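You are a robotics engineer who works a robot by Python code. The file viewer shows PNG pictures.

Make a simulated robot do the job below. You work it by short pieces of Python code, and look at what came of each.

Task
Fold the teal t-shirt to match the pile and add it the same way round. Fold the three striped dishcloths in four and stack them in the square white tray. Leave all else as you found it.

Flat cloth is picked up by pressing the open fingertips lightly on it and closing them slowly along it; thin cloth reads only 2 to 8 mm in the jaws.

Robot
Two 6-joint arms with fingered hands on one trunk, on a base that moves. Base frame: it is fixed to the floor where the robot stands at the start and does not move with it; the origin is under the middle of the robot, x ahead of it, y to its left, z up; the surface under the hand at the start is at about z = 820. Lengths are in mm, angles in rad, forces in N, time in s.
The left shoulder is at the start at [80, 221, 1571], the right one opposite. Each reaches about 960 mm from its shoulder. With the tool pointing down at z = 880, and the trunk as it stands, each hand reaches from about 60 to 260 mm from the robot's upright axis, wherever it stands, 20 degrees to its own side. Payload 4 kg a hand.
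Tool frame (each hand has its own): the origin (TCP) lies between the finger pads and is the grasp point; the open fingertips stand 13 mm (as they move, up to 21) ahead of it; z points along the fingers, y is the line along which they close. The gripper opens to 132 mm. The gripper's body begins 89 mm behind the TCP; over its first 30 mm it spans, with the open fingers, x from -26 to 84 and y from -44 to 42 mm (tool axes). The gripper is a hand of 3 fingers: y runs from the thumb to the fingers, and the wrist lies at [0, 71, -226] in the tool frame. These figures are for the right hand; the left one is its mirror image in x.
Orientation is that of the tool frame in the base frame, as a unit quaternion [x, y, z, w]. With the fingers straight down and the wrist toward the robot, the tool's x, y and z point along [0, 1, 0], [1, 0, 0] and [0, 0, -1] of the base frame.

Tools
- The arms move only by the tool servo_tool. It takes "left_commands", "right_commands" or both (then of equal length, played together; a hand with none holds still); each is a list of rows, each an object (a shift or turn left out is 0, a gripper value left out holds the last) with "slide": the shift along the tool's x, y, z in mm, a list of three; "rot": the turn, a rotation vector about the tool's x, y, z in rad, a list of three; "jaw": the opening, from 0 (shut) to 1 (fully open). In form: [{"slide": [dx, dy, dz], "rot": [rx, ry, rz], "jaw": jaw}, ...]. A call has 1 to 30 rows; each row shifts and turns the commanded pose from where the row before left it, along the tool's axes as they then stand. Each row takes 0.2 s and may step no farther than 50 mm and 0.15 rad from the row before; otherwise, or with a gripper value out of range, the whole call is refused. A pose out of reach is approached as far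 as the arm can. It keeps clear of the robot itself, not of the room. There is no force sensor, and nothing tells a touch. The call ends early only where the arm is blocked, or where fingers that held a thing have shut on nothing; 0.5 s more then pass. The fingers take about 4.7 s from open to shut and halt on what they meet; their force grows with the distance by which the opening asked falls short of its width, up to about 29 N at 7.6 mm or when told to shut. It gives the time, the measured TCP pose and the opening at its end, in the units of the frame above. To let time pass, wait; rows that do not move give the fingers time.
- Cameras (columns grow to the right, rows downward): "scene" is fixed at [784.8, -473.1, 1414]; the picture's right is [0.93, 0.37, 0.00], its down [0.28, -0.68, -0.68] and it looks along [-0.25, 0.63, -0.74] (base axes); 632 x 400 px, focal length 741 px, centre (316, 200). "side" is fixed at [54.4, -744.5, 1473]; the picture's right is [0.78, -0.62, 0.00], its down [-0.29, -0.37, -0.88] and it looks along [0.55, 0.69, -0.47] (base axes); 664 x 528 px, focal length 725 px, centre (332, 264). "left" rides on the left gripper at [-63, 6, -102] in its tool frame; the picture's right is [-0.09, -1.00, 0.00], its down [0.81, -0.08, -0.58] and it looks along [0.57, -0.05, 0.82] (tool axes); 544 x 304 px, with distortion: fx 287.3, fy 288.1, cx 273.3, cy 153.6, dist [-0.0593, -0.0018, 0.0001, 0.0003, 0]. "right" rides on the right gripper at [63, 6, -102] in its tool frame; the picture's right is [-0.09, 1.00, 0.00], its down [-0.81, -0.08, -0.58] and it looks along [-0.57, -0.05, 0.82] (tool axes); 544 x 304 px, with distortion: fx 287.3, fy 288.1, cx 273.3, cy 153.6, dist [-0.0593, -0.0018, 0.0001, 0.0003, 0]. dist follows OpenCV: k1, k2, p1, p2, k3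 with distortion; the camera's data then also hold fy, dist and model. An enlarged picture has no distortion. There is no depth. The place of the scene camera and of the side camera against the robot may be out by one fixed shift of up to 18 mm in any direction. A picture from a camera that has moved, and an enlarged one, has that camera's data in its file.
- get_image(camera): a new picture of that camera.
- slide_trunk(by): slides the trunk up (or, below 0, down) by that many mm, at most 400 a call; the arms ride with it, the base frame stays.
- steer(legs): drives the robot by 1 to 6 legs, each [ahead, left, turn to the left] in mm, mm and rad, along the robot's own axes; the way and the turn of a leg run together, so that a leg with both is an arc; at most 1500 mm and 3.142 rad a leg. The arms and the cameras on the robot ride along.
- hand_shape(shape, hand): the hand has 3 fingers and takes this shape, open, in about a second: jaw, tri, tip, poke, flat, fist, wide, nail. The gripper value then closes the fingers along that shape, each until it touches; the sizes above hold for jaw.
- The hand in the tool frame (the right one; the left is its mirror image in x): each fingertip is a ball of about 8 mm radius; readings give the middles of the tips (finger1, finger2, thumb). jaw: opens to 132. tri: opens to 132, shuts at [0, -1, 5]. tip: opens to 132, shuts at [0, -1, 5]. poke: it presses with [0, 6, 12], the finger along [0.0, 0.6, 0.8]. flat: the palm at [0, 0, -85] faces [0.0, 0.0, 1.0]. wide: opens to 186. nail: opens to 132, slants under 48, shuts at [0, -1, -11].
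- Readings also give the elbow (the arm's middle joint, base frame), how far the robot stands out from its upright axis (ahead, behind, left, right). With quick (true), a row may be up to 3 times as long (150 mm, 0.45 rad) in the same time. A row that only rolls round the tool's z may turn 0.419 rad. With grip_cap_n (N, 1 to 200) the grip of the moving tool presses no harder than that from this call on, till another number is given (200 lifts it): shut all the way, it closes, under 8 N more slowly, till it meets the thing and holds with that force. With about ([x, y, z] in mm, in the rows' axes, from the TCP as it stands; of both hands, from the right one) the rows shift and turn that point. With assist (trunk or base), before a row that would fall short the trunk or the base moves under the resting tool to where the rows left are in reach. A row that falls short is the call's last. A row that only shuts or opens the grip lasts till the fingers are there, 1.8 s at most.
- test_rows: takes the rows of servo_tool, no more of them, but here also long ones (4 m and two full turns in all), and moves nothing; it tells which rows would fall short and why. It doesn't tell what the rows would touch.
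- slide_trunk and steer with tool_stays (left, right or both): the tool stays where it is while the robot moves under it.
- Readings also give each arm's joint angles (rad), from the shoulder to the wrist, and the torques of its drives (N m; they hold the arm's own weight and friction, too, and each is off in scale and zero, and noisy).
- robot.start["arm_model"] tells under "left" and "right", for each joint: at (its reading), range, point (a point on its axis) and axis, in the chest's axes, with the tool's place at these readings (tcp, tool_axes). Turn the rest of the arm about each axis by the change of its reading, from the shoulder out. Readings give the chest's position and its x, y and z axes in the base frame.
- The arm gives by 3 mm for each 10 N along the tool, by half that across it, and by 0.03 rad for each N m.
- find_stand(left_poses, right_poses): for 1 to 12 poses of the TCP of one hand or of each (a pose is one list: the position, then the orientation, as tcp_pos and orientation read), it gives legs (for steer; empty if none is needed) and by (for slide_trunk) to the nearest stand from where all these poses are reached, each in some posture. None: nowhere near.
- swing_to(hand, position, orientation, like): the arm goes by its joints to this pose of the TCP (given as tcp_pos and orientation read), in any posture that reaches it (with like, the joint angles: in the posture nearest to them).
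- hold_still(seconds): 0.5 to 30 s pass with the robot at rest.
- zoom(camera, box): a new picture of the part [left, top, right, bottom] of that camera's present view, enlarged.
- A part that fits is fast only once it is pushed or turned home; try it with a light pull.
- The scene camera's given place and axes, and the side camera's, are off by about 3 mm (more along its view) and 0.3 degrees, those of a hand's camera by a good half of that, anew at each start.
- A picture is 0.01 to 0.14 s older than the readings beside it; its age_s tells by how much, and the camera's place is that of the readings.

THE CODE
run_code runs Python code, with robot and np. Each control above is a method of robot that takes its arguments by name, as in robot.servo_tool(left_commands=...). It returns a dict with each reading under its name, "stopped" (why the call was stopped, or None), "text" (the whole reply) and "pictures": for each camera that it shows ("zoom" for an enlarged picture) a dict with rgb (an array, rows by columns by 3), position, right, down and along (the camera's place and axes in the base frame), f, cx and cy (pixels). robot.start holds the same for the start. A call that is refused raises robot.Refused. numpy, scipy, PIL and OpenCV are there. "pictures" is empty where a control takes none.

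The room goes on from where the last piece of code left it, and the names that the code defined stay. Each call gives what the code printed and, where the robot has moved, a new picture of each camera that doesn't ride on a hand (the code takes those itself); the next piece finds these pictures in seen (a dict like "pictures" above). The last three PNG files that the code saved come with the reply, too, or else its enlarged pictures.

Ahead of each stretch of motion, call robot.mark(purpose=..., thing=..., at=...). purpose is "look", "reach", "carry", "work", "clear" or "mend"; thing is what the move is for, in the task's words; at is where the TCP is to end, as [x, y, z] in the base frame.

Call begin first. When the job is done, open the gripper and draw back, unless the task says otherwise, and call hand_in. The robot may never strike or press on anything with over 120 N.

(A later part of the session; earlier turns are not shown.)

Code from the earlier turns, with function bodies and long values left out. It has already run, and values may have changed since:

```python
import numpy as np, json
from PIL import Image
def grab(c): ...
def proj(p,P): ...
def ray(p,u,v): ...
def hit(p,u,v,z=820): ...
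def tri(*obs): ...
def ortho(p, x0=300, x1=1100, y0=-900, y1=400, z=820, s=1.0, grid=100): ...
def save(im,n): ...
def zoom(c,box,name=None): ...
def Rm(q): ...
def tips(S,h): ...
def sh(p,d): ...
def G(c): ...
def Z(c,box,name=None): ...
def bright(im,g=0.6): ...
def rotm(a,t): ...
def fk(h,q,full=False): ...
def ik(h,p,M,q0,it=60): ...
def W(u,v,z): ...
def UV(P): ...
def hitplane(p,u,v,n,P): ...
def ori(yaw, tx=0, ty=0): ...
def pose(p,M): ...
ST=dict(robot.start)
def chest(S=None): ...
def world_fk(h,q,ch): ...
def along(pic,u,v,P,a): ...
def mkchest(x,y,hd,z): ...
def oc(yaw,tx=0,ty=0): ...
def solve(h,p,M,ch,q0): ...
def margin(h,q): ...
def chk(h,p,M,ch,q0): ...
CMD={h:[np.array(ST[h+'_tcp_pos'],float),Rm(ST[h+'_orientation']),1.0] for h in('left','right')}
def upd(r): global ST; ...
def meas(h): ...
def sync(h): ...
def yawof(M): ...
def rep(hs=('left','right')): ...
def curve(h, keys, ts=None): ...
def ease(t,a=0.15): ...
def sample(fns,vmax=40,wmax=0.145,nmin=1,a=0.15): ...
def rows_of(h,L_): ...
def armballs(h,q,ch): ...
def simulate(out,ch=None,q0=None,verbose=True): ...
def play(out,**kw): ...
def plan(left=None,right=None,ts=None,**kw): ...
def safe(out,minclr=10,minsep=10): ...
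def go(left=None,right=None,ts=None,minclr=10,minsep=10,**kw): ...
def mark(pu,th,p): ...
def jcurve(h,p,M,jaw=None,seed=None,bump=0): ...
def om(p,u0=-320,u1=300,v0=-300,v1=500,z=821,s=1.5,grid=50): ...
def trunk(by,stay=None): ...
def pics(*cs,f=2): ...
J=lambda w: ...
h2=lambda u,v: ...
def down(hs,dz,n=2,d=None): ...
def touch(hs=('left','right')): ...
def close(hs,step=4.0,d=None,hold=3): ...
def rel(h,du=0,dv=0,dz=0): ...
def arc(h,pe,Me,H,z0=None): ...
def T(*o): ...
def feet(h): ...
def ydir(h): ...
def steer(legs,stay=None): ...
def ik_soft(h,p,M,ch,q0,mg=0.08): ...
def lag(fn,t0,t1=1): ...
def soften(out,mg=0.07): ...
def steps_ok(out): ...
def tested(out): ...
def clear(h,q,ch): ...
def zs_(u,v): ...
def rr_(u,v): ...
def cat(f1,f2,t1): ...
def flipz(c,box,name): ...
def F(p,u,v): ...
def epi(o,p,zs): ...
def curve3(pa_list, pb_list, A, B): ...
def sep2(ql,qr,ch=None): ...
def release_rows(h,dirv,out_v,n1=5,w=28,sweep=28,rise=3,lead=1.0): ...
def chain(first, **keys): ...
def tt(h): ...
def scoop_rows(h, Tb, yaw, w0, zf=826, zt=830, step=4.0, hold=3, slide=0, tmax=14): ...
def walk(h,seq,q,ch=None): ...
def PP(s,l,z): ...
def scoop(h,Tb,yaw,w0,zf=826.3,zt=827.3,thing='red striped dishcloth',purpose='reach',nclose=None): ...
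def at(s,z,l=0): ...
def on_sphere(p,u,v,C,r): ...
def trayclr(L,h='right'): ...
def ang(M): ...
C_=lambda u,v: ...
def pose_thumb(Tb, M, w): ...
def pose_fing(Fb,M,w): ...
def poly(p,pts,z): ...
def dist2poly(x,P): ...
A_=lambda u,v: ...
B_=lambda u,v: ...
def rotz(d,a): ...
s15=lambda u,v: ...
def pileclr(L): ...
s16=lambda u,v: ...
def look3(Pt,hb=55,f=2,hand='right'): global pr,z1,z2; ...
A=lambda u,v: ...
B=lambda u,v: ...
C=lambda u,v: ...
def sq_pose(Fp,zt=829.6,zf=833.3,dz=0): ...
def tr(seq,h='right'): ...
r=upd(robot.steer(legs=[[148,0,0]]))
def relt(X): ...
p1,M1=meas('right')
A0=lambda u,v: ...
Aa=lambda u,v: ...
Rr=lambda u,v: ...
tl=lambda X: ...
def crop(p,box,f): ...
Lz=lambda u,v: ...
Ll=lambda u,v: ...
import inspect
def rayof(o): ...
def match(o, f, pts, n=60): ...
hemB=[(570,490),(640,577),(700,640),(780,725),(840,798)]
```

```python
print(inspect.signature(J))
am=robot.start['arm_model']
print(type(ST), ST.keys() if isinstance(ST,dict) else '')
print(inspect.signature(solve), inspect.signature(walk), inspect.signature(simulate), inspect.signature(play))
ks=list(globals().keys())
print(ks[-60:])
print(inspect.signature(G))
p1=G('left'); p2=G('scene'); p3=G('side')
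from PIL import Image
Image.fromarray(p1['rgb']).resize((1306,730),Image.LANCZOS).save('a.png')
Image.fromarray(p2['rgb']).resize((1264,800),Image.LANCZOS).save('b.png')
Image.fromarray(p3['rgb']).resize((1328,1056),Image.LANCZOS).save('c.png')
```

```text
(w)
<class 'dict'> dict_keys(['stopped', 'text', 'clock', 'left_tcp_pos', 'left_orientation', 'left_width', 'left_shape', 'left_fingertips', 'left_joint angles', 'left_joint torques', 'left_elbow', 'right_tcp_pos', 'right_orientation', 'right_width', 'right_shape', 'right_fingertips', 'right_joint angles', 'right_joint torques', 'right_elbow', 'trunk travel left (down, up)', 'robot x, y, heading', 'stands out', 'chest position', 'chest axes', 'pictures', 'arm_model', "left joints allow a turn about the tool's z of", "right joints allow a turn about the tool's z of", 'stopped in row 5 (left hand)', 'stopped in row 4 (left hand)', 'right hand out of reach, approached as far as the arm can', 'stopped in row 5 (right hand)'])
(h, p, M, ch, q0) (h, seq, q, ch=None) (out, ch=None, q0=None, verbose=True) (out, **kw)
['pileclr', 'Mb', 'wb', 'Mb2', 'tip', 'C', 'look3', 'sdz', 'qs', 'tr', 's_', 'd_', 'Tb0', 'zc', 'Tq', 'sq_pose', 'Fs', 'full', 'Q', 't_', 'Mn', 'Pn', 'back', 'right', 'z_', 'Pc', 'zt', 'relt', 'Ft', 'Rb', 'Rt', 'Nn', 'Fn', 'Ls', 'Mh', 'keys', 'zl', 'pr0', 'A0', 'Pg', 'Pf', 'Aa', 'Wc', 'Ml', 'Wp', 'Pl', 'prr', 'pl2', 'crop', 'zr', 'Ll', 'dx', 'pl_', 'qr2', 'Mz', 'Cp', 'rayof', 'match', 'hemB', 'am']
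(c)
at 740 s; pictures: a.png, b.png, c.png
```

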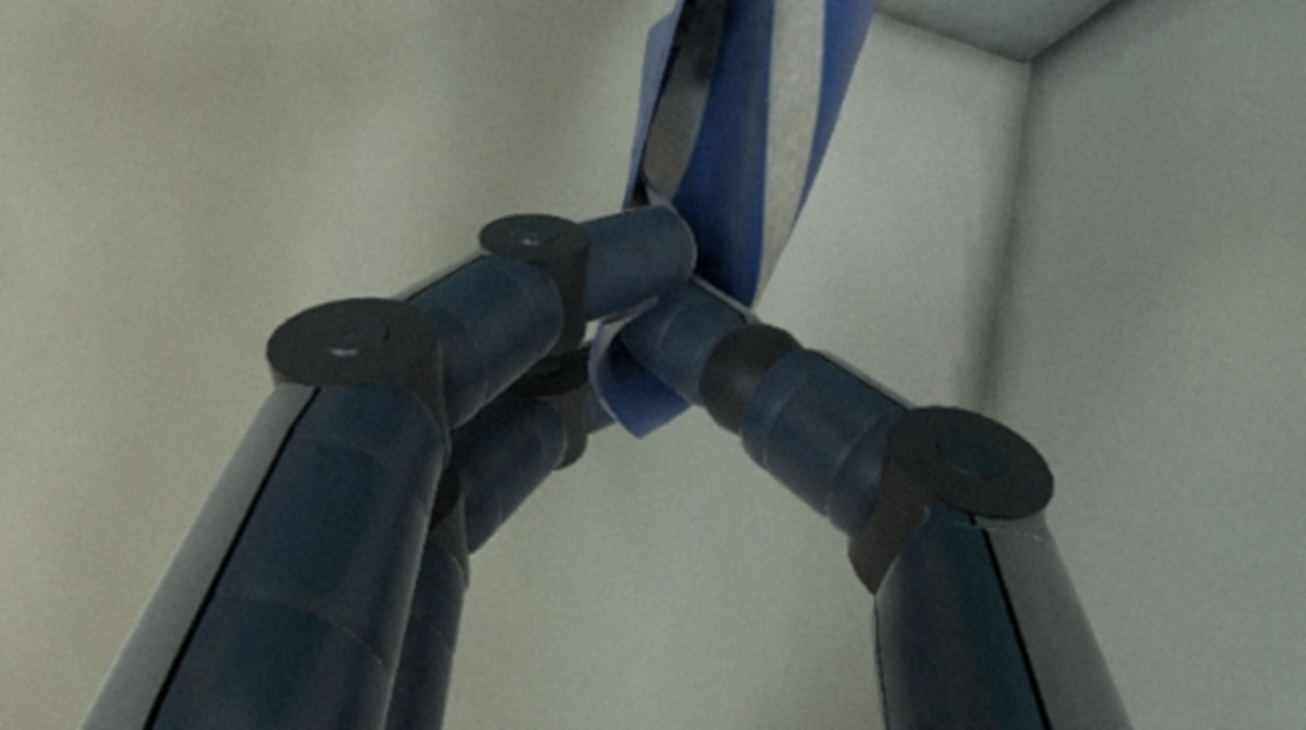

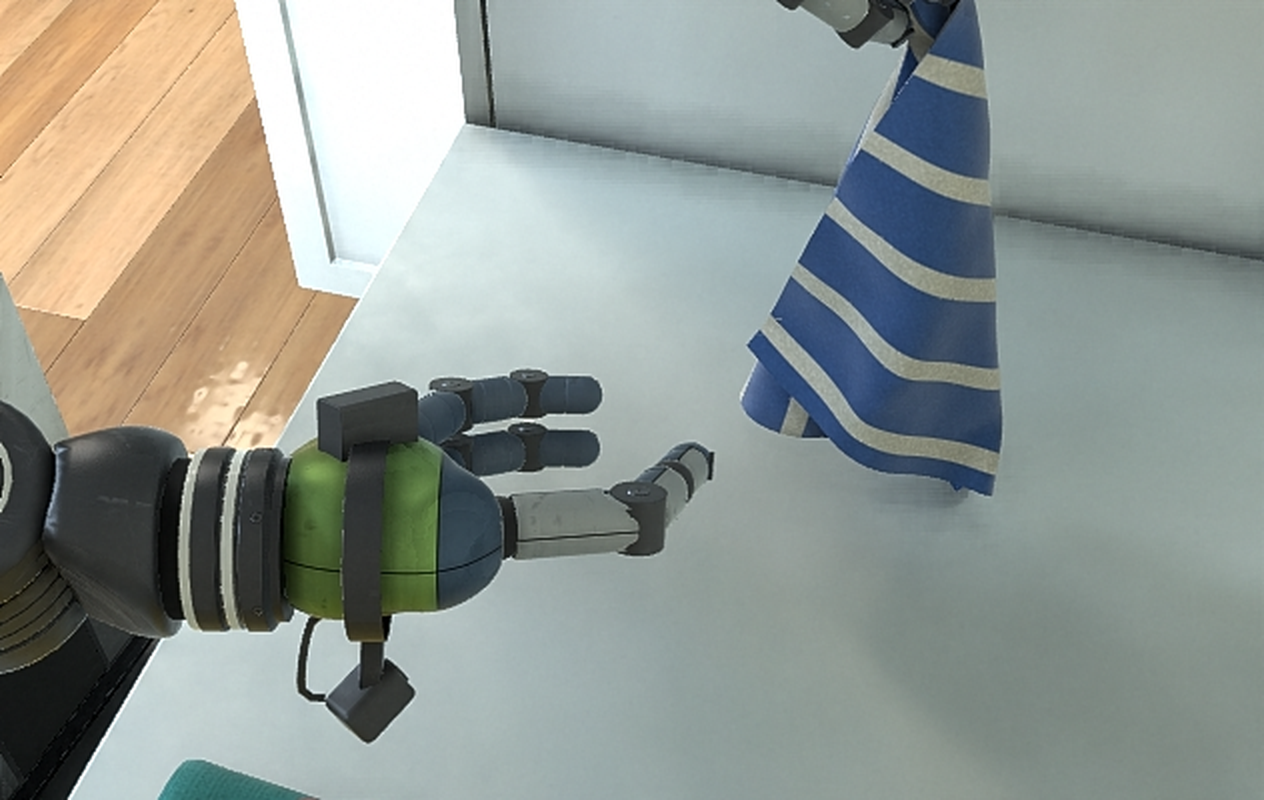

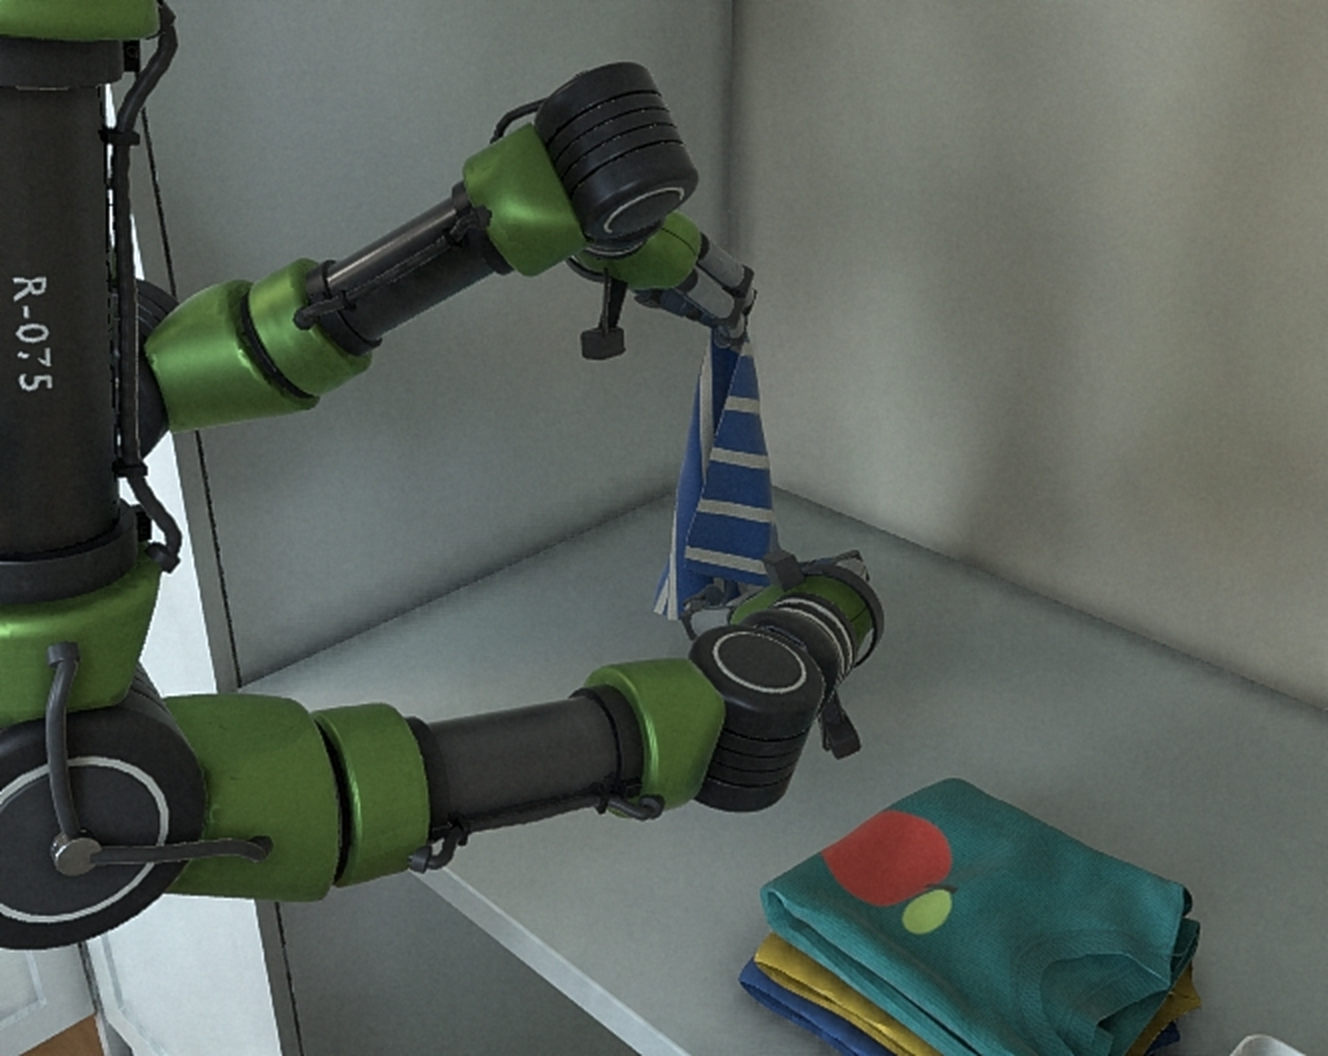

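```python
np.set_printoptions(suppress=True,precision=2,linewidth=150)
R7=np.array([[np.cos(np.radians(7)),-np.sin(np.radians(7)),0],[np.sin(np.radians(7)),np.cos(np.radians(7)),0],[0,0,1]])
def desc(M):
    m=R7.T@M
    return ' '.join('%s az%.0f el%.0f'%(n,np.degrees(np.arctan2(m[1,i],m[0,i])),np.degrees(np.arcsin(m[2,i]))) for i,n in enumerate('xyz'))
for n in ('Ls','Ll'):
    print(n)
    for e in globals()[n]:
        try: print('  ',UV(e[0]),desc(e[1]),e[2])
        except Exception as ex: print('  ',e)
for n in ('Mz','Ml','Mh'):
    try: print(n,desc(globals()[n]))
    except Exception as ex: print(n,ex)
print(desc(CMD['left'][1]),desc(CMD['right'][1]))
print(ST['left_joint angles'],ST['right_joint angles'],UV(ST['left_elbow']),UV(ST['right_elbow']))
print(am['left'] if not isinstance(am['left'],dict) else {k:(v if k!='joints' else [j['range'] for j in v]) for k,v in am['left'].items()})
```

```text
Ls
Traceback (most recent call last):
  File "code349", line 8, in <module>
    for e in globals()[n]:
             ~~~~~~~~~^^^
TypeError: 'numpy.float64' object is not iterable
at 740 s; pictures: none, as the robot has not moved
```

```python
for n in ('Ll','keys','Wc','Wp','Pl','Cp'):
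    v=globals()[n]
    print(n,type(v))
    if isinstance(v,list):
        for e in v:
            try: print('  ',UV(e[0]),desc(e[1]),e[2])
            except Exception as ex: print('  ',e)
    else: print(v)
for n in ('Mz','Ml','Mh'):
    try: print(n,desc(globals()[n]))
    except Exception as ex: print(n,ex)
print(desc(CMD['left'][1]),'|',desc(CMD['right'][1]))
print(ST['left_joint angles'],ST['right_joint angles'],UV(np.array(ST['left_elbow'])),UV(np.array(ST['right_elbow'])))
print([j['range'] for j in am['left']['joints']] if isinstance(am['left'],dict) and 'joints' in am['left'] else am['left'])
```

```text
Ll <class 'function'>
<function <lambda> at 0x7fc18c6cc720>
keys <class 'list'>
   [  40. -285.  995.] x az-62 el12 y az-150 el-10 z az-21 el-74 0.45454545454545453
   [ 160. -235.  965.] x az-73 el10 y az-160 el-17 z az-11 el-70 0.45454545454545453
Wc <class 'numpy.ndarray'>
[  97.4   89.  1015.6]
Wp <class 'numpy.ndarray'>
[ 791.41 -100.93 1008.  ]
Pl <class 'numpy.ndarray'>
[ 758.85  -48.83 1051.02]
Cp <class 'numpy.ndarray'>
[660.79 -46.45 945.  ]
Mz too many indices for array: array is 1-dimensional, but 2 were indexed
Ml x az-65 el55 y az-155 el0 z az-65 el-35
Mh x az-38 el10 y az-127 el-7 z az-3 el-78
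x az15 el48 y az-84 el8 z az-1 el-41 | x az-81 el-62 y az152 el-18 z az55 el-21
[-0.707, 0.202, 0.0, 1.887, -1.054, -1.965, -0.759] [0.101, -0.286, 0.0, 1.667, 1.745, -0.538, 2.405] [-391.1  367.9 1150. ] [-587.9   28.4 1139. ]
{'at': [-0.21537, 0.25325, 0.0, 1.42628, 0.15987, -1.86279, 0.2042], 'range': [[-1.8675, 1.8675], [-1.15192, 2.16421], [0.0, 0.0], [0.03491, 2.56563], [-2.86234, 2.86234], [-2.00713, 2.00713], [-3.00197, 3.00197]], 'point': [[74.7, 221.5, 103.9], [75.0, 221.5, 0.3], [102.9, 215.4, -108.5], [203.8, 193.4, -352.8], [314.2, 169.3, -378.3], [540.0, 119.9, -352.3], [525.4, 112.2, -420.3]], 'axis': [[-0.0032, 0.0004, 1.0], [-0.2137, -0.9769, -0.0003], [0.0, 0.0, 0.0], [-0.2137, -0.9769, -0.0003], [-0.9708, 0.2123, -0.1118], [-0.2283, -0.9607, 0.158], [0.2087, 0.1102, 0.9717]], 'slides': [False, False, False, False, False, False, False], 'tcp': [583.3, 90.8, -582.9], 'tool_axes': [[0.0307, 0.9924, -0.1191], [0.883, 0.0289, 0.4686], [0.4684, -0.1196, -0.8754]]}
at 740 s; pictures: none, as the robot has not moved
```

```python
print(ST['trunk travel left (down, up)'], ST['chest position'])
ch=np.array(ST['chest position'])
ql=np.array(ST['left_joint angles']); qr=np.array(ST['right_joint angles'])
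r=solve('left',W(-10,200,1128),oc(-84,-8,49),ch,ql); print(r)
for pos in [(-10,200,1128),(-40,230,1110)]:
  for yaw,tx,ty in [(-110,0,30),(-120,10,20),(-135,10,10),(-135,20,0),(-150,20,0),(-150,25,-15),(-165,25,-20),(-176,25,-30),(-176,15,0)]:
    r=solve('left',W(*pos),oc(yaw,tx,ty),ch,ql)
    print(pos,yaw,tx,ty,r[0] if isinstance(r,tuple) else r, r[1:] if isinstance(r,tuple) else '')
```

```text
[-762.0, 78.0] [122.9, -31.0, 1509.5]
Traceback (most recent call last):
  File "code351", line 4, in <module>
    r=solve('left',W(-10,200,1128),oc(-84,-8,49),ch,ql); print(r)
  File "code10", line 33, in solve
    c,C=ch;return ik(h,C.T@(p-c),C.T@M,q0)
    ^^^
ValueError: too many values to unpack (expected 2)
at 740 s; pictures: none, as the robot has not moved
```

```python
ch=(np.array(ST['chest position']),np.array(ST['chest axes']).T)
print(ST['chest axes'])
r=solve('left',W(-10,200,1128),oc(-84,-8,49),ch,ql); print(r)
for pos in [(-10,200,1128),(-40,230,1110)]:
  for yaw,tx,ty in [(-110,0,30),(-120,10,20),(-135,10,10),(-135,20,0),(-150,20,0),(-150,25,-15),(-165,25,-20),(-176,25,-30),(-176,15,0)]:
    r=solve('left',W(*pos),oc(yaw,tx,ty),ch,ql)
    print(pos,yaw,tx,ty,r)
```

```text
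[[1.0, -0.0009, -0.0015], [0.0009, 1.0, 0.0006], [0.0015, -0.0006, 1.0]]
(array([-0.7 ,  0.21,  0.  ,  1.86, -1.05, -1.96, -0.75]), np.float64(0.059901735852575744))
(-10, 200, 1128) -110 0 30 (array([-0.58,  0.25,  0.  ,  1.93, -0.87, -1.85, -1.42]), np.float64(0.0644899234917017))
(-10, 200, 1128) -120 10 20 (array([-0.61,  0.31,  0.  ,  1.85, -0.96, -1.83, -1.69]), np.float64(0.005720584685227689))
(-10, 200, 1128) -135 10 10 (array([-0.58,  0.34,  0.  ,  1.83, -0.87, -1.77, -1.97]), np.float64(0.0007317433478061541))
(-10, 200, 1128) -135 20 0 (array([-0.66,  0.41,  0.  ,  1.67, -1.1 , -1.81, -2.02]), np.float64(0.0014721143152820625))
(-10, 200, 1128) -150 20 0 (array([-0.65,  0.32,  0.  ,  1.81, -0.99, -1.63, -2.19]), np.float64(0.02012984295107397))
(-10, 200, 1128) -150 25 -15 (array([-0.7 ,  0.44,  0.  ,  1.57, -1.19, -1.73, -2.23]), np.float64(0.028232663596151387))
(-10, 200, 1128) -165 25 -20 (array([-0.71,  0.36,  0.  ,  1.66, -1.14, -1.59, -2.4 ]), np.float64(0.18383260632179318))
(-10, 200, 1128) -176 25 -30 (array([-0.74,  0.35,  0.  ,  1.64, -1.17, -1.52, -2.54]), np.float64(0.006225654557917382))
(-10, 200, 1128) -176 15 0 (array([-0.54,  0.24,  0.  ,  1.97, -0.59, -1.42, -2.57]), np.float64(0.03618318862210489))
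(-40, 230, 1110) -110 0 30 (array([-0.57,  0.13,  0.  ,  2.04, -0.86, -1.83, -1.42]), np.float64(0.05009233087356313))
(-40, 230, 1110) -120 10 20 (array([-0.6 ,  0.19,  0.  ,  1.97, -0.96, -1.82, -1.69]), np.float64(0.003980512230145369))
(-40, 230, 1110) -135 10 10 (array([-0.57,  0.22,  0.  ,  1.95, -0.87, -1.77, -1.98]), np.float64(0.0005224659073366083))
(-40, 230, 1110) -135 20 0 (array([-0.66,  0.29,  0.  ,  1.8 , -1.1 , -1.82, -2.03]), np.float64(0.0010030762620796185))
(-40, 230, 1110) -150 20 0 (array([-0.64,  0.2 ,  0.  ,  1.92, -0.98, -1.63, -2.18]), np.float64(0.01677638084622867))
(-40, 230, 1110) -150 25 -15 (array([-0.7 ,  0.31,  0.  ,  1.7 , -1.19, -1.74, -2.24]), np.float64(0.028944369085507175))
(-40, 230, 1110) -165 25 -20 (array([-0.72,  0.24,  0.  ,  1.79, -1.14, -1.59, -2.4 ]), np.float64(0.18135124732519037))
(-40, 230, 1110) -176 25 -30 (array([-0.75,  0.23,  0.  ,  1.76, -1.18, -1.52, -2.53]), np.float64(0.005988441281370758))
(-40, 230, 1110) -176 15 0 (array([-0.53,  0.11,  0.  ,  2.08, -0.58, -1.4 , -2.57]), np.float64(0.033481047905305324))
at 740 s; pictures: none, as the robot has not moved
```

```python
for pos in [(0,210,1128),(40,230,1125)]:
  for yaw,tx,ty in [(-120,10,0),(-120,0,0),(-125,10,-10),(-130,10,-15),(-135,10,-25),(-140,15,-25),(-145,15,-35),(-150,20,-35)]:
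    r=solve('left',W(*pos),oc(yaw,tx,ty),ch,ql)
    M=oc(yaw,tx,ty); d=R7.T@(M[:,0]+M[:,2])/2**.5
    print(pos,yaw,tx,ty,r[0],round(float(r[1]),1),'open',yaw-45-ty,'diag',d)
```

```text
(0, 210, 1128) -120 10 0 [-0.56  0.51  0.    1.57 -0.99 -2.01 -1.9 ] 0.0 open -165 diag [ 0.67 -0.25 -0.7 ]
(0, 210, 1128) -120 0 0 [-0.49  0.52  0.    1.61 -0.8  -2.01 -1.9 ] 10.8 open -165 diag [ 0.61 -0.35 -0.71]
(0, 210, 1128) -125 10 -10 [-0.55  0.59  0.    1.44 -1.   -2.01 -2.02] 6.3 open -160 diag [ 0.55 -0.21 -0.81]
(0, 210, 1128) -130 10 -15 [-0.56  0.61  0.    1.38 -1.   -2.01 -2.11] 0.4 open -160 diag [ 0.48 -0.21 -0.85]
(0, 210, 1128) -135 10 -25 [-0.57  0.68  0.    1.22 -1.04 -2.01 -2.21] 0.8 open -155 diag [ 0.36 -0.13 -0.93]
(0, 210, 1128) -140 15 -25 [-0.61  0.63  0.    1.27 -1.12 -1.94 -2.25] 0.0 open -160 diag [ 0.41 -0.11 -0.91]
(0, 210, 1128) -145 15 -35 [-0.62  0.69  0.    1.11 -1.17 -1.94 -2.32] 0.0 open -155 diag [ 0.31  0.   -0.95]
(0, 210, 1128) -150 20 -35 [-0.66  0.63  0.    1.18 -1.24 -1.87 -2.34] 0.0 open -160 diag [ 0.38  0.02 -0.93]
(40, 230, 1125) -120 10 0 [-0.48  0.56  0.    1.48 -0.95 -1.93 -1.9 ] 0.0 open -165 diag [ 0.67 -0.25 -0.7 ]
(40, 230, 1125) -120 0 0 [-0.41  0.57  0.    1.51 -0.77 -1.97 -1.91] 0.0 open -165 diag [ 0.61 -0.35 -0.71]
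(40, 230, 1125) -125 10 -10 [-0.48  0.64  0.    1.34 -0.96 -1.95 -2.02] 0.0 open -160 diag [ 0.55 -0.21 -0.81]
(40, 230, 1125) -130 10 -15 [-0.49  0.66  0.    1.28 -0.97 -1.93 -2.1 ] 0.1 open -160 diag [ 0.48 -0.21 -0.85]
(40, 230, 1125) -135 10 -25 [-0.5   0.74  0.    1.11 -1.01 -1.93 -2.2 ] 0.0 open -155 diag [ 0.36 -0.13 -0.93]
(40, 230, 1125) -140 15 -25 [-0.54  0.69  0.    1.17 -1.09 -1.86 -2.23] 0.0 open -160 diag [ 0.41 -0.11 -0.91]
(40, 230, 1125) -145 15 -35 [-0.56  0.75  0.    0.99 -1.14 -1.85 -2.3 ] 0.0 open -155 diag [ 0.31  0.   -0.95]
(40, 230, 1125) -150 20 -35 [-0.59  0.69  0.    1.08 -1.22 -1.79 -2.32] 0.0 open -160 diag [ 0.38  0.02 -0.93]
at 740 s; pictures: none, as the robot has not moved
```

```python
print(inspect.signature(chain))
Lp=[(W(18,217,1150),oc(-108,2,16),0),(W(40,230,1132),oc(-128,10,-15),0)]
out=plan(left=Lp,vmax=14,wmax=0.11)
print(type(out), {k:len(v) for k,v in out.items()} if isinstance(out,dict) else len(out))
print(safe(out))
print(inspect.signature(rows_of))
```

```text
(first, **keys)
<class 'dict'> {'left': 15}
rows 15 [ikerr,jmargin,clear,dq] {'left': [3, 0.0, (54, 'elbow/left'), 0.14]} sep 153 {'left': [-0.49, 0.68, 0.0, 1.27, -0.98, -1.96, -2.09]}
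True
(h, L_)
at 740 s; pictures: none, as the robot has not moved
```

```python
mark('work','blue striped dishcloth',W(40,230,1132))
r=play(out)
robot.hold_still(seconds=1.5)
look3(W(10,205,950),hb=90)
```

```text
at 745 s; pictures: scene, side, a.png, b.png, c.png
```

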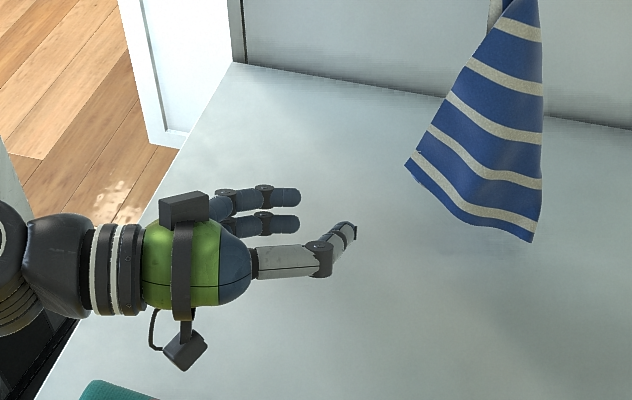

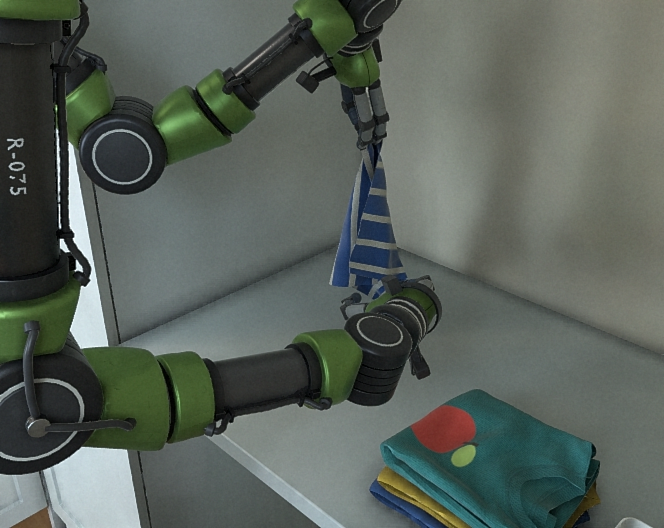

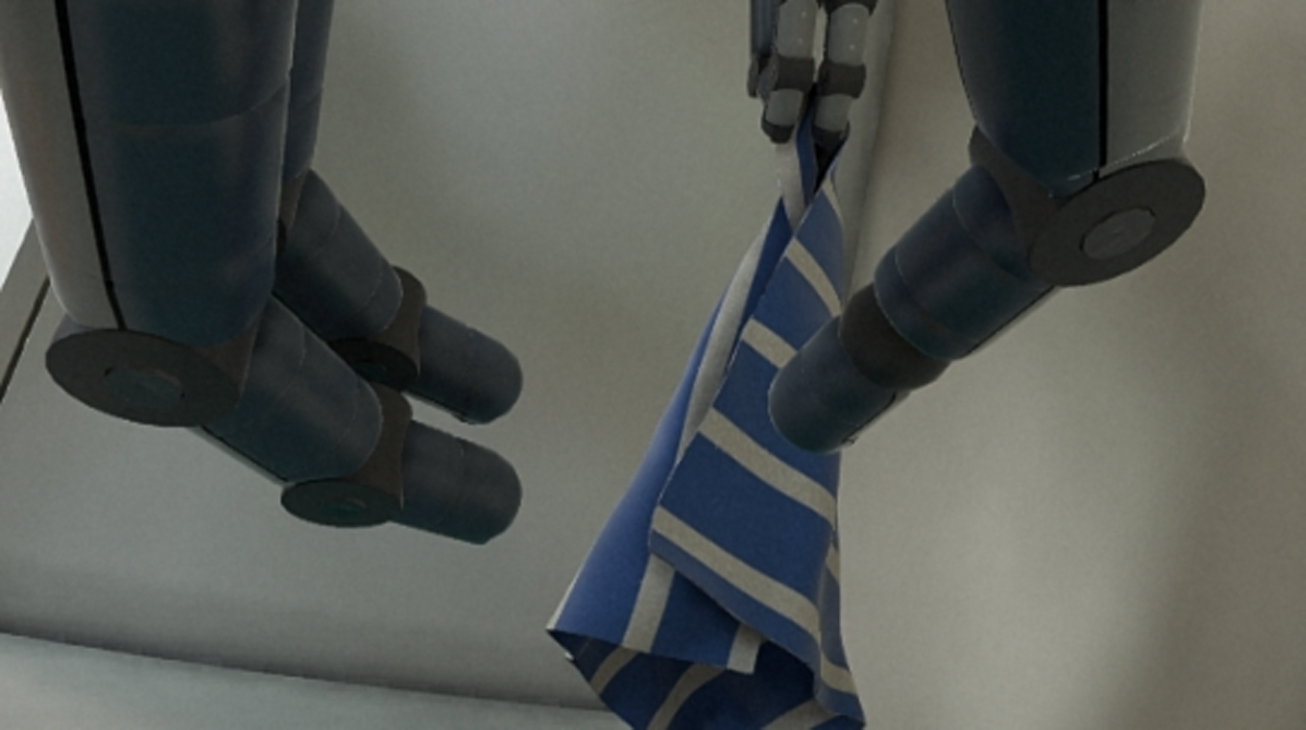

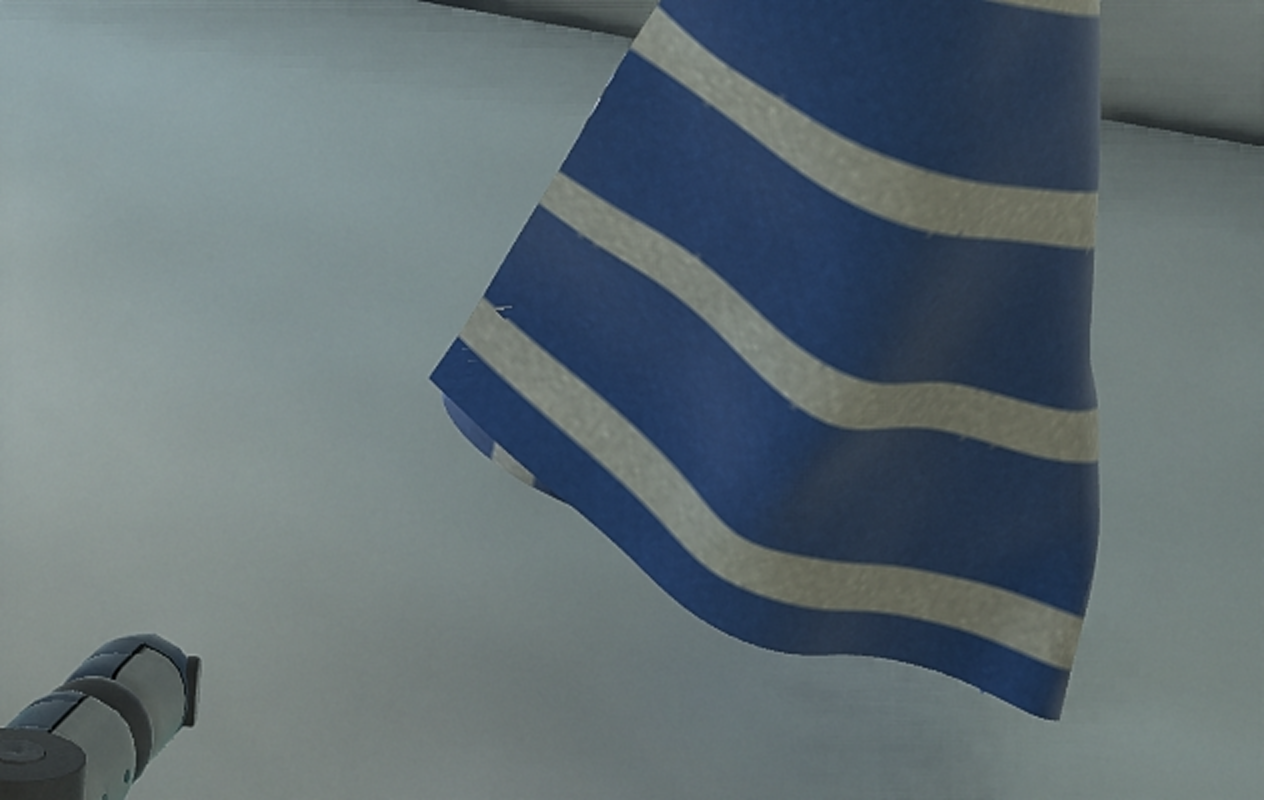

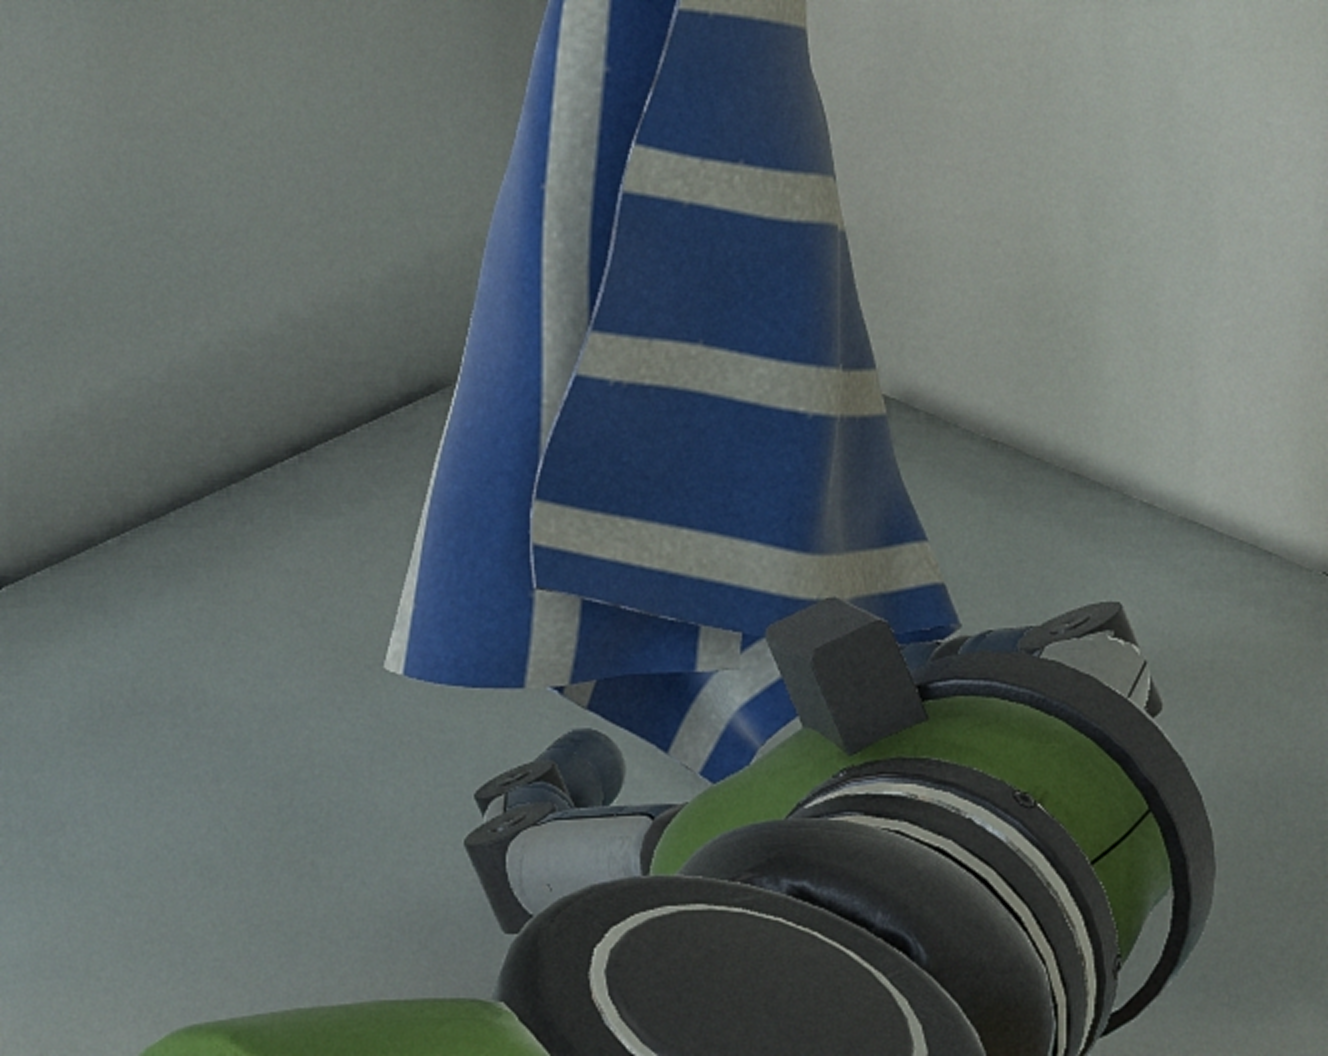

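```python
print('corner',T(A(648,549),B(429,378),C(535,589)))
print('b7',T(A(651,528),B(459,338),C(531,543)),T(A(658,506),B(484,298),C(534,501)))
print('b6',T(A(699,433),B(539,205),C(574,375)),T(A(712,407),B(559,171),C(590,332)))
print('b5',T(A(741,338),B(629,50),C(623,192)))
hemB=[(429,378),(500,447),(570,505),(650,575),(720,628),(790,653)]
for c in [(600,600),(660,612),(740,630)]:
    print(c,match(C(*c),B,hemB))
print('white b2',T(A(622,646),B(491,457),C(526,688)),T(A(650,652),B(535,486),C(571,685)))
print('W2',T(A(753,672),C(738,668)),T(A(726,668),C(696,672)))
print('b3',T(A(552,630),C(404,673)))
print(UV(CMD['right'][0]))
z=Z('right',[200,0,400,130]) if False else None
```

```text
corner (array([-24.6, 203.2, 949.5]), [7.1, 2.9, 5.7])
b7 (array([-20.9, 208.7, 956.5]), [6.0, 2.8, 5.3]) (array([-17.9, 211.6, 964.5]), [5.5, 2.4, 4.7])
b6 (array([-10.4, 207. , 993.1]), [5.7, 2.1, 5.1]) (array([  -8.2,  205. , 1003.2]), [5.3, 1.7, 4.9])
b5 (array([  -0.3,  204.8, 1032.4]), [4.1, 1.3, 4.1])
(600, 600) (0.0, array([-20.8, 195.9, 949.6]), array([457.88, 406.07]))
(660, 612) (0.0, array([ -8.4, 190.2, 944.1]), array([516.61, 460.76]))
(740, 630) (0.0, array([ 10.4, 184.3, 934.7]), array([607.97, 538.22]))
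white b2 (array([-13.1, 219.8, 914.3]), [4.2, 2.0, 3.3]) (array([ -4.1, 214.7, 914. ]), [4.0, 1.6, 3.3])
W2 (array([ 30.6, 197.5, 913.6]), [3.4, 3.4]) (array([ 24.5, 204.8, 912.2]), [3.0, 3.0])
b3 (array([-21.3, 253.2, 909.2]), [0.7, 0.7])
[-84.7  95.  975.3]
at 745 s; pictures: none, as the robot has not moved
```

```python
r=robot.hold_still(seconds=6)
look3(W(0,205,950),hb=80)
```

```text
at 754 s; pictures: scene, side, a.png, b.png, c.png
```

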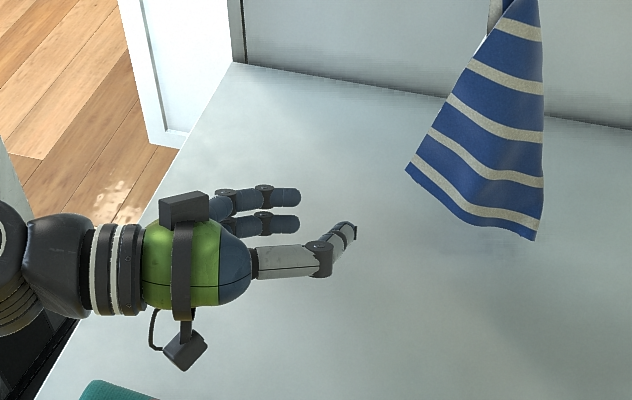

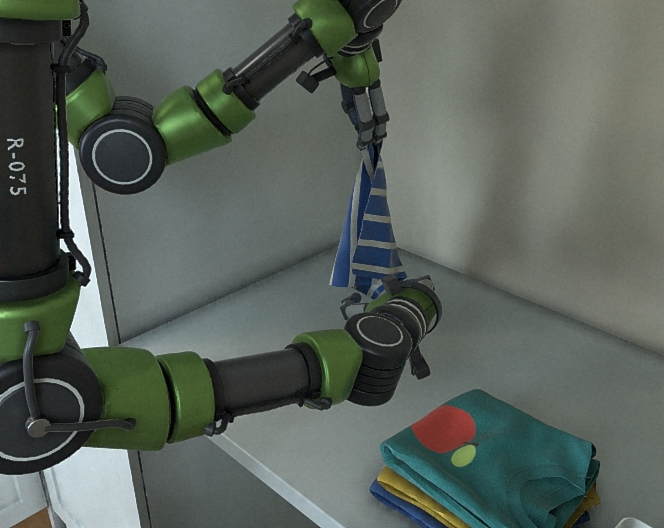

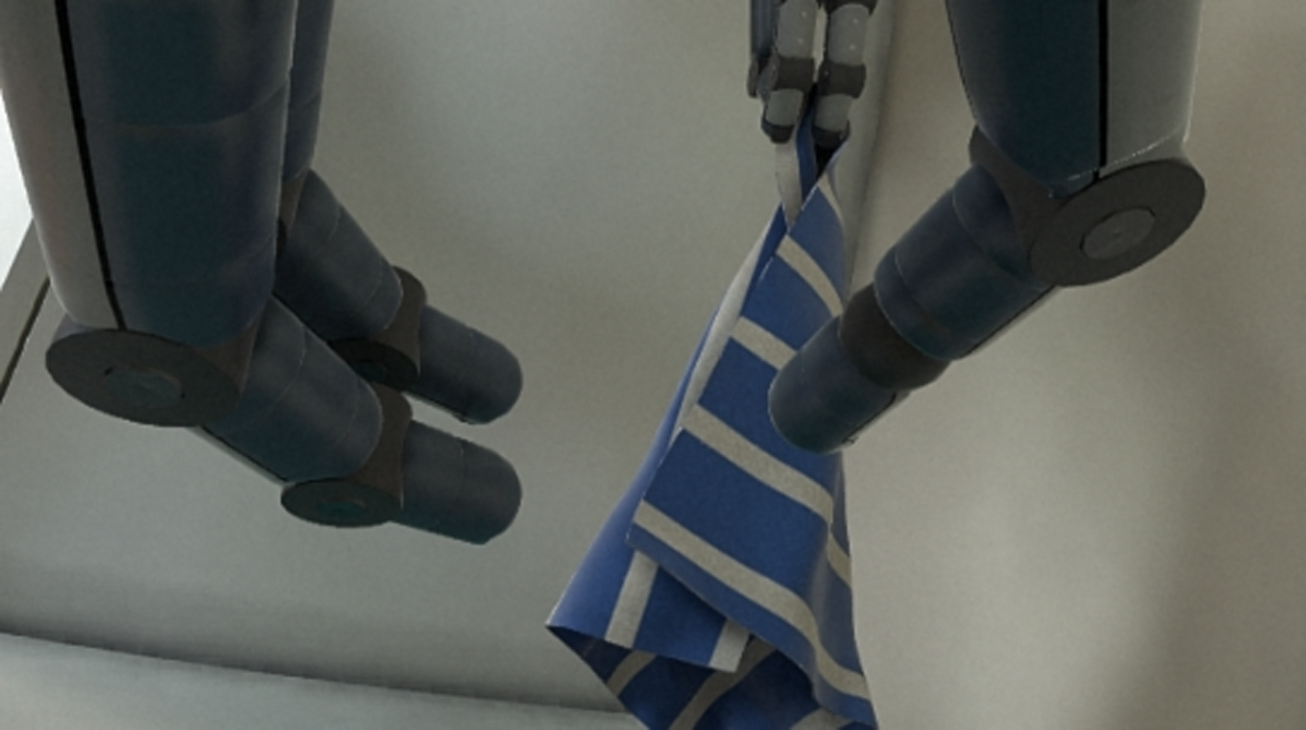

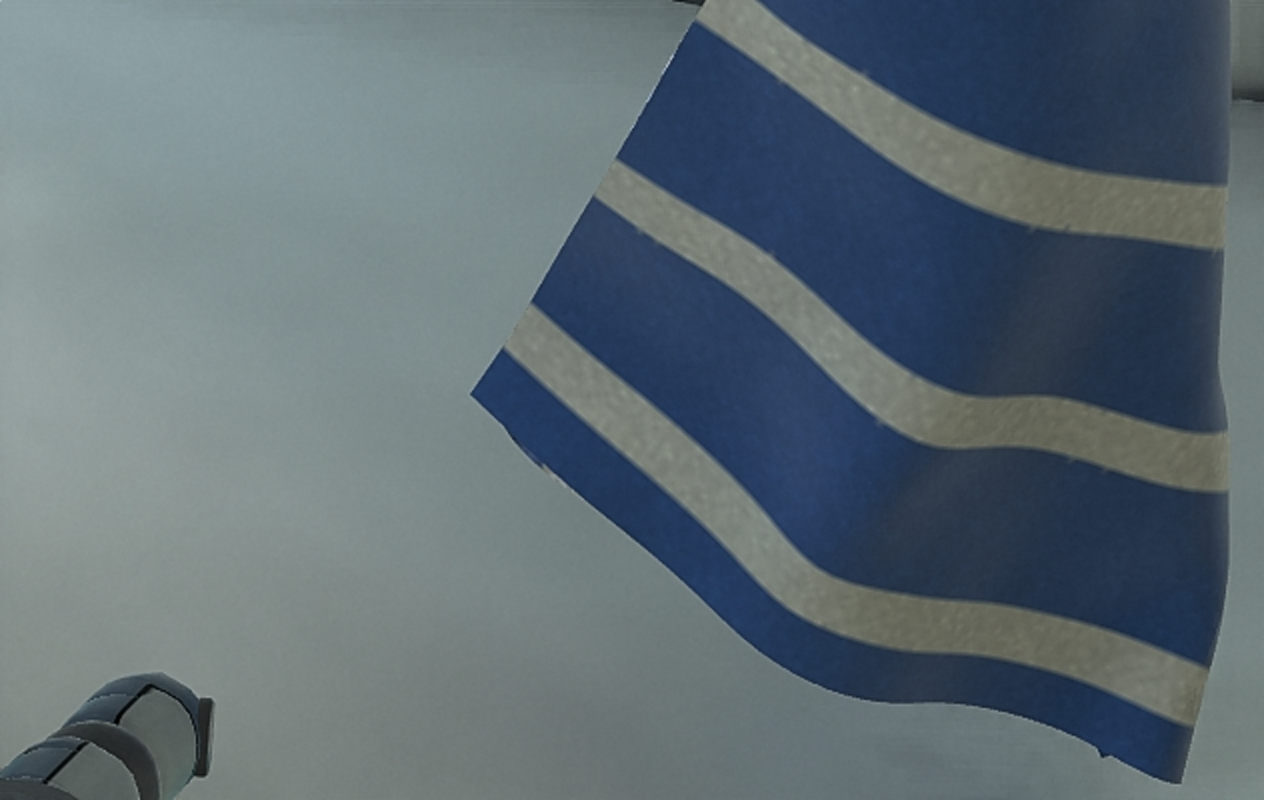

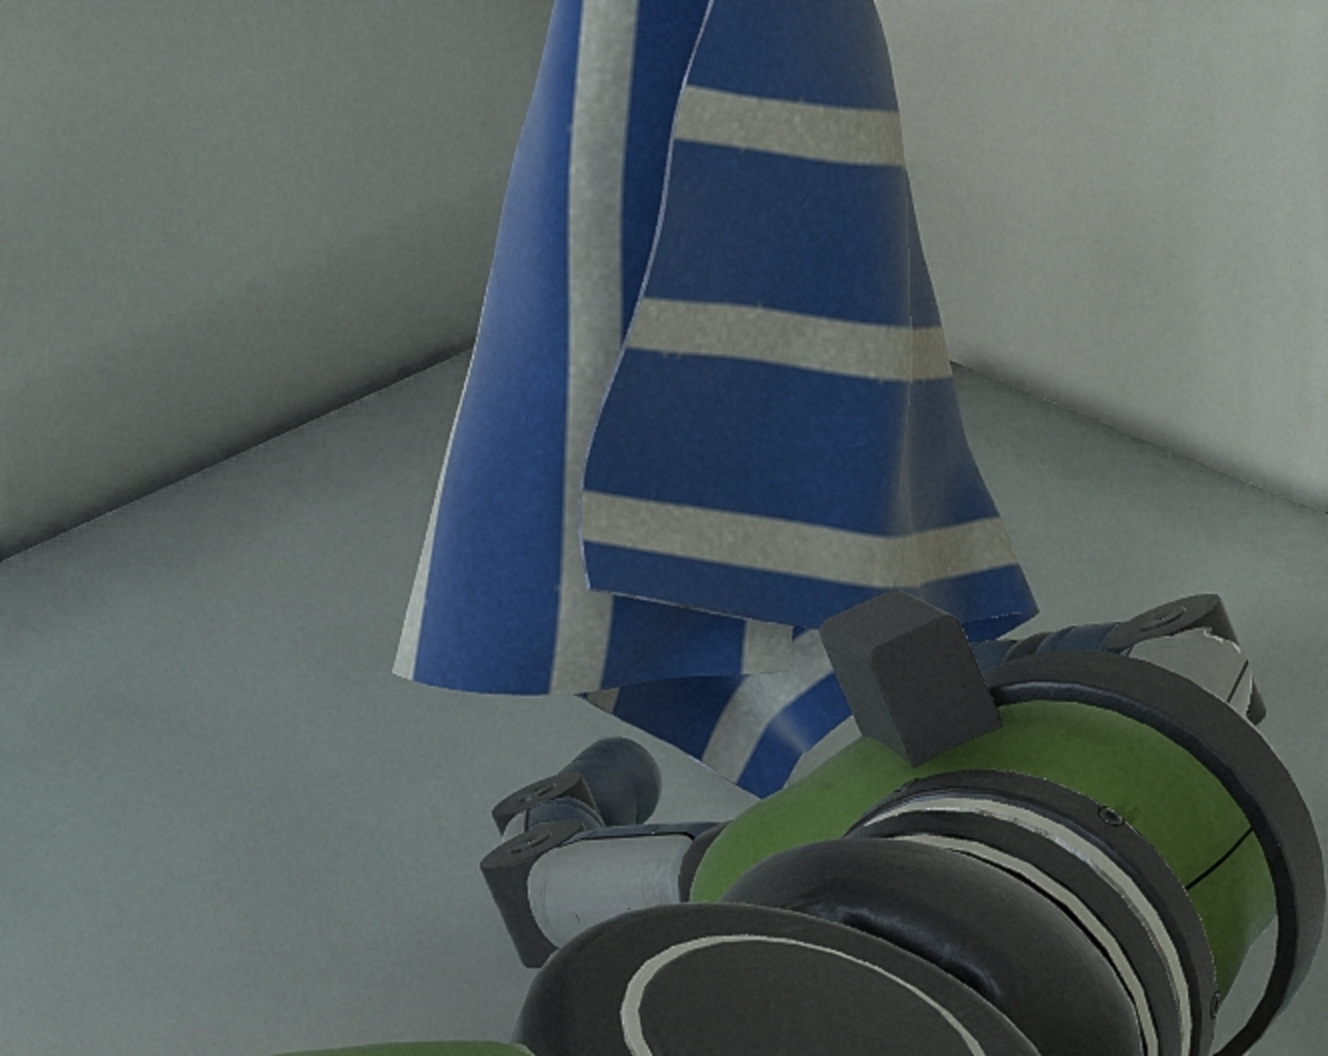

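```python
print('corner',T(A(626,542),B(471,393),C(589,589)),T(B(471,393),C(589,589)))
print('b7',T(A(632,521),B(503,348),C(582,541)),T(A(641,499),B(531,302),C(583,491)))
print('b6',T(A(683,428),B(593,196),C(626,348)),T(A(696,403),B(616,158),C(644,298)))
print('b5',T(A(730,336),B(695,20),C(675,139)))
hemB=[(471,393),(550,472),(640,545),(720,610),(790,668),(860,697)]
for c in [(650,599),(720,610),(790,625)]:
    print(c,match(C(*c),B,hemB))
print('white b2',T(A(605,640),C(551,694)),T(A(633,648),C(601,690)))
print('white b2 higher',match(A(635,552),C,[(551,694),(560,585),(568,400)]))
print('W2',T(A(737,672),C(792,672)),T(A(709,667),C(743,674)))
print('b3',T(A(551,626),C(413,679)))
print(T(A(626,542),B(471,393)),T(A(626,542),C(589,589)))
```

```text
corner (array([-26.8, 201. , 949.9]), [0.1, 0.7, 0.8]) (array([-26.8, 200.8, 950.1]), [0.8, 0.8])
b7 (array([-23.3, 206. , 956.8]), [0.3, 1.1, 0.8]) (array([-20.1, 209.1, 965. ]), [0.3, 0.9, 0.7])
b6 (array([-12.2, 205.5, 993.1]), [0.4, 0.8, 0.9]) (array([  -9.7,  203.8, 1003.1]), [0.4, 0.9, 0.7])
b5 (array([  -1.3,  204.3, 1032.1]), [0.5, 0.9, 0.9])
(650, 599) (0.0, array([-18.4, 193.9, 948. ]), array([513.85, 435.85]))
(720, 610) (0.0, array([ -5.9, 187.6, 943.2]), array([580.51, 496.75]))
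(790, 625) (0.0, array([  9.4, 183.5, 935.6]), array([664.41, 564.83]))
white b2 (array([-13.4, 223.6, 913.7]), [0.4, 0.4]) (array([ -4.3, 218.8, 913.1]), [0.1, 0.1])
white b2 higher (0.0, array([ -8.8, 225.2, 946.1]), array([562.17, 534.83]))
W2 (array([ 26. , 196.3, 913.9]), [0.4, 0.4]) (array([ 19.5, 203.5, 913.1]), [0.1, 0.1])
b3 (array([-23.9, 250. , 910.9]), [0.2, 0.2])
(array([-26.9, 200.3, 949.7]), [0.2, 0.2]) (array([-25.9, 202.4, 949.8]), [0.1, 0.1])
at 754 s; pictures: none, as the robot has not moved
```

```python
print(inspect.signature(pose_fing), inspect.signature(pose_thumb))
qr=np.array(ST['right_joint angles'])
for az,el in [(45,-21),(40,-18),(35,-15),(35,-10),(30,-10),(30,-5),(25,-5)]:
    M=oc(az-270,0,-(90+el))
    Fw=W(-7,208.3,960)
    P=Fw-M@np.array([0,30,5])
    r=solve('right',P,M,ch,qr)
    print(az,el,desc(M),r[0],round(float(r[1]),1))
print(pose_fing(Fw,M,44), P)
```

```text
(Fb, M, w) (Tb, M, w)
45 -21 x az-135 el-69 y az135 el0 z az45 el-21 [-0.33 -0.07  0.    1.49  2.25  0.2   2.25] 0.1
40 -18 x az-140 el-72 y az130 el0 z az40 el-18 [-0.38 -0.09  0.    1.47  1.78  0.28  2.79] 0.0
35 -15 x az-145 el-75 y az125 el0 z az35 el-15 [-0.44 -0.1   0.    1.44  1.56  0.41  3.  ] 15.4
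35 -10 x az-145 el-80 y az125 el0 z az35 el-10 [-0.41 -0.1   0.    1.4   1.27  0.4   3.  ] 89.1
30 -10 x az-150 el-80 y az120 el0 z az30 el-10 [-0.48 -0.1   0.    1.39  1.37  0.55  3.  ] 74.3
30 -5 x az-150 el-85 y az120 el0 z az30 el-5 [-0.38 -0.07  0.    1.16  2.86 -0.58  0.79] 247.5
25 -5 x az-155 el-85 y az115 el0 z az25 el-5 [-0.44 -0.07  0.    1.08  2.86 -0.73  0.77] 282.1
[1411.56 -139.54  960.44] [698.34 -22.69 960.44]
at 754 s; pictures: none, as the robot has not moved
```

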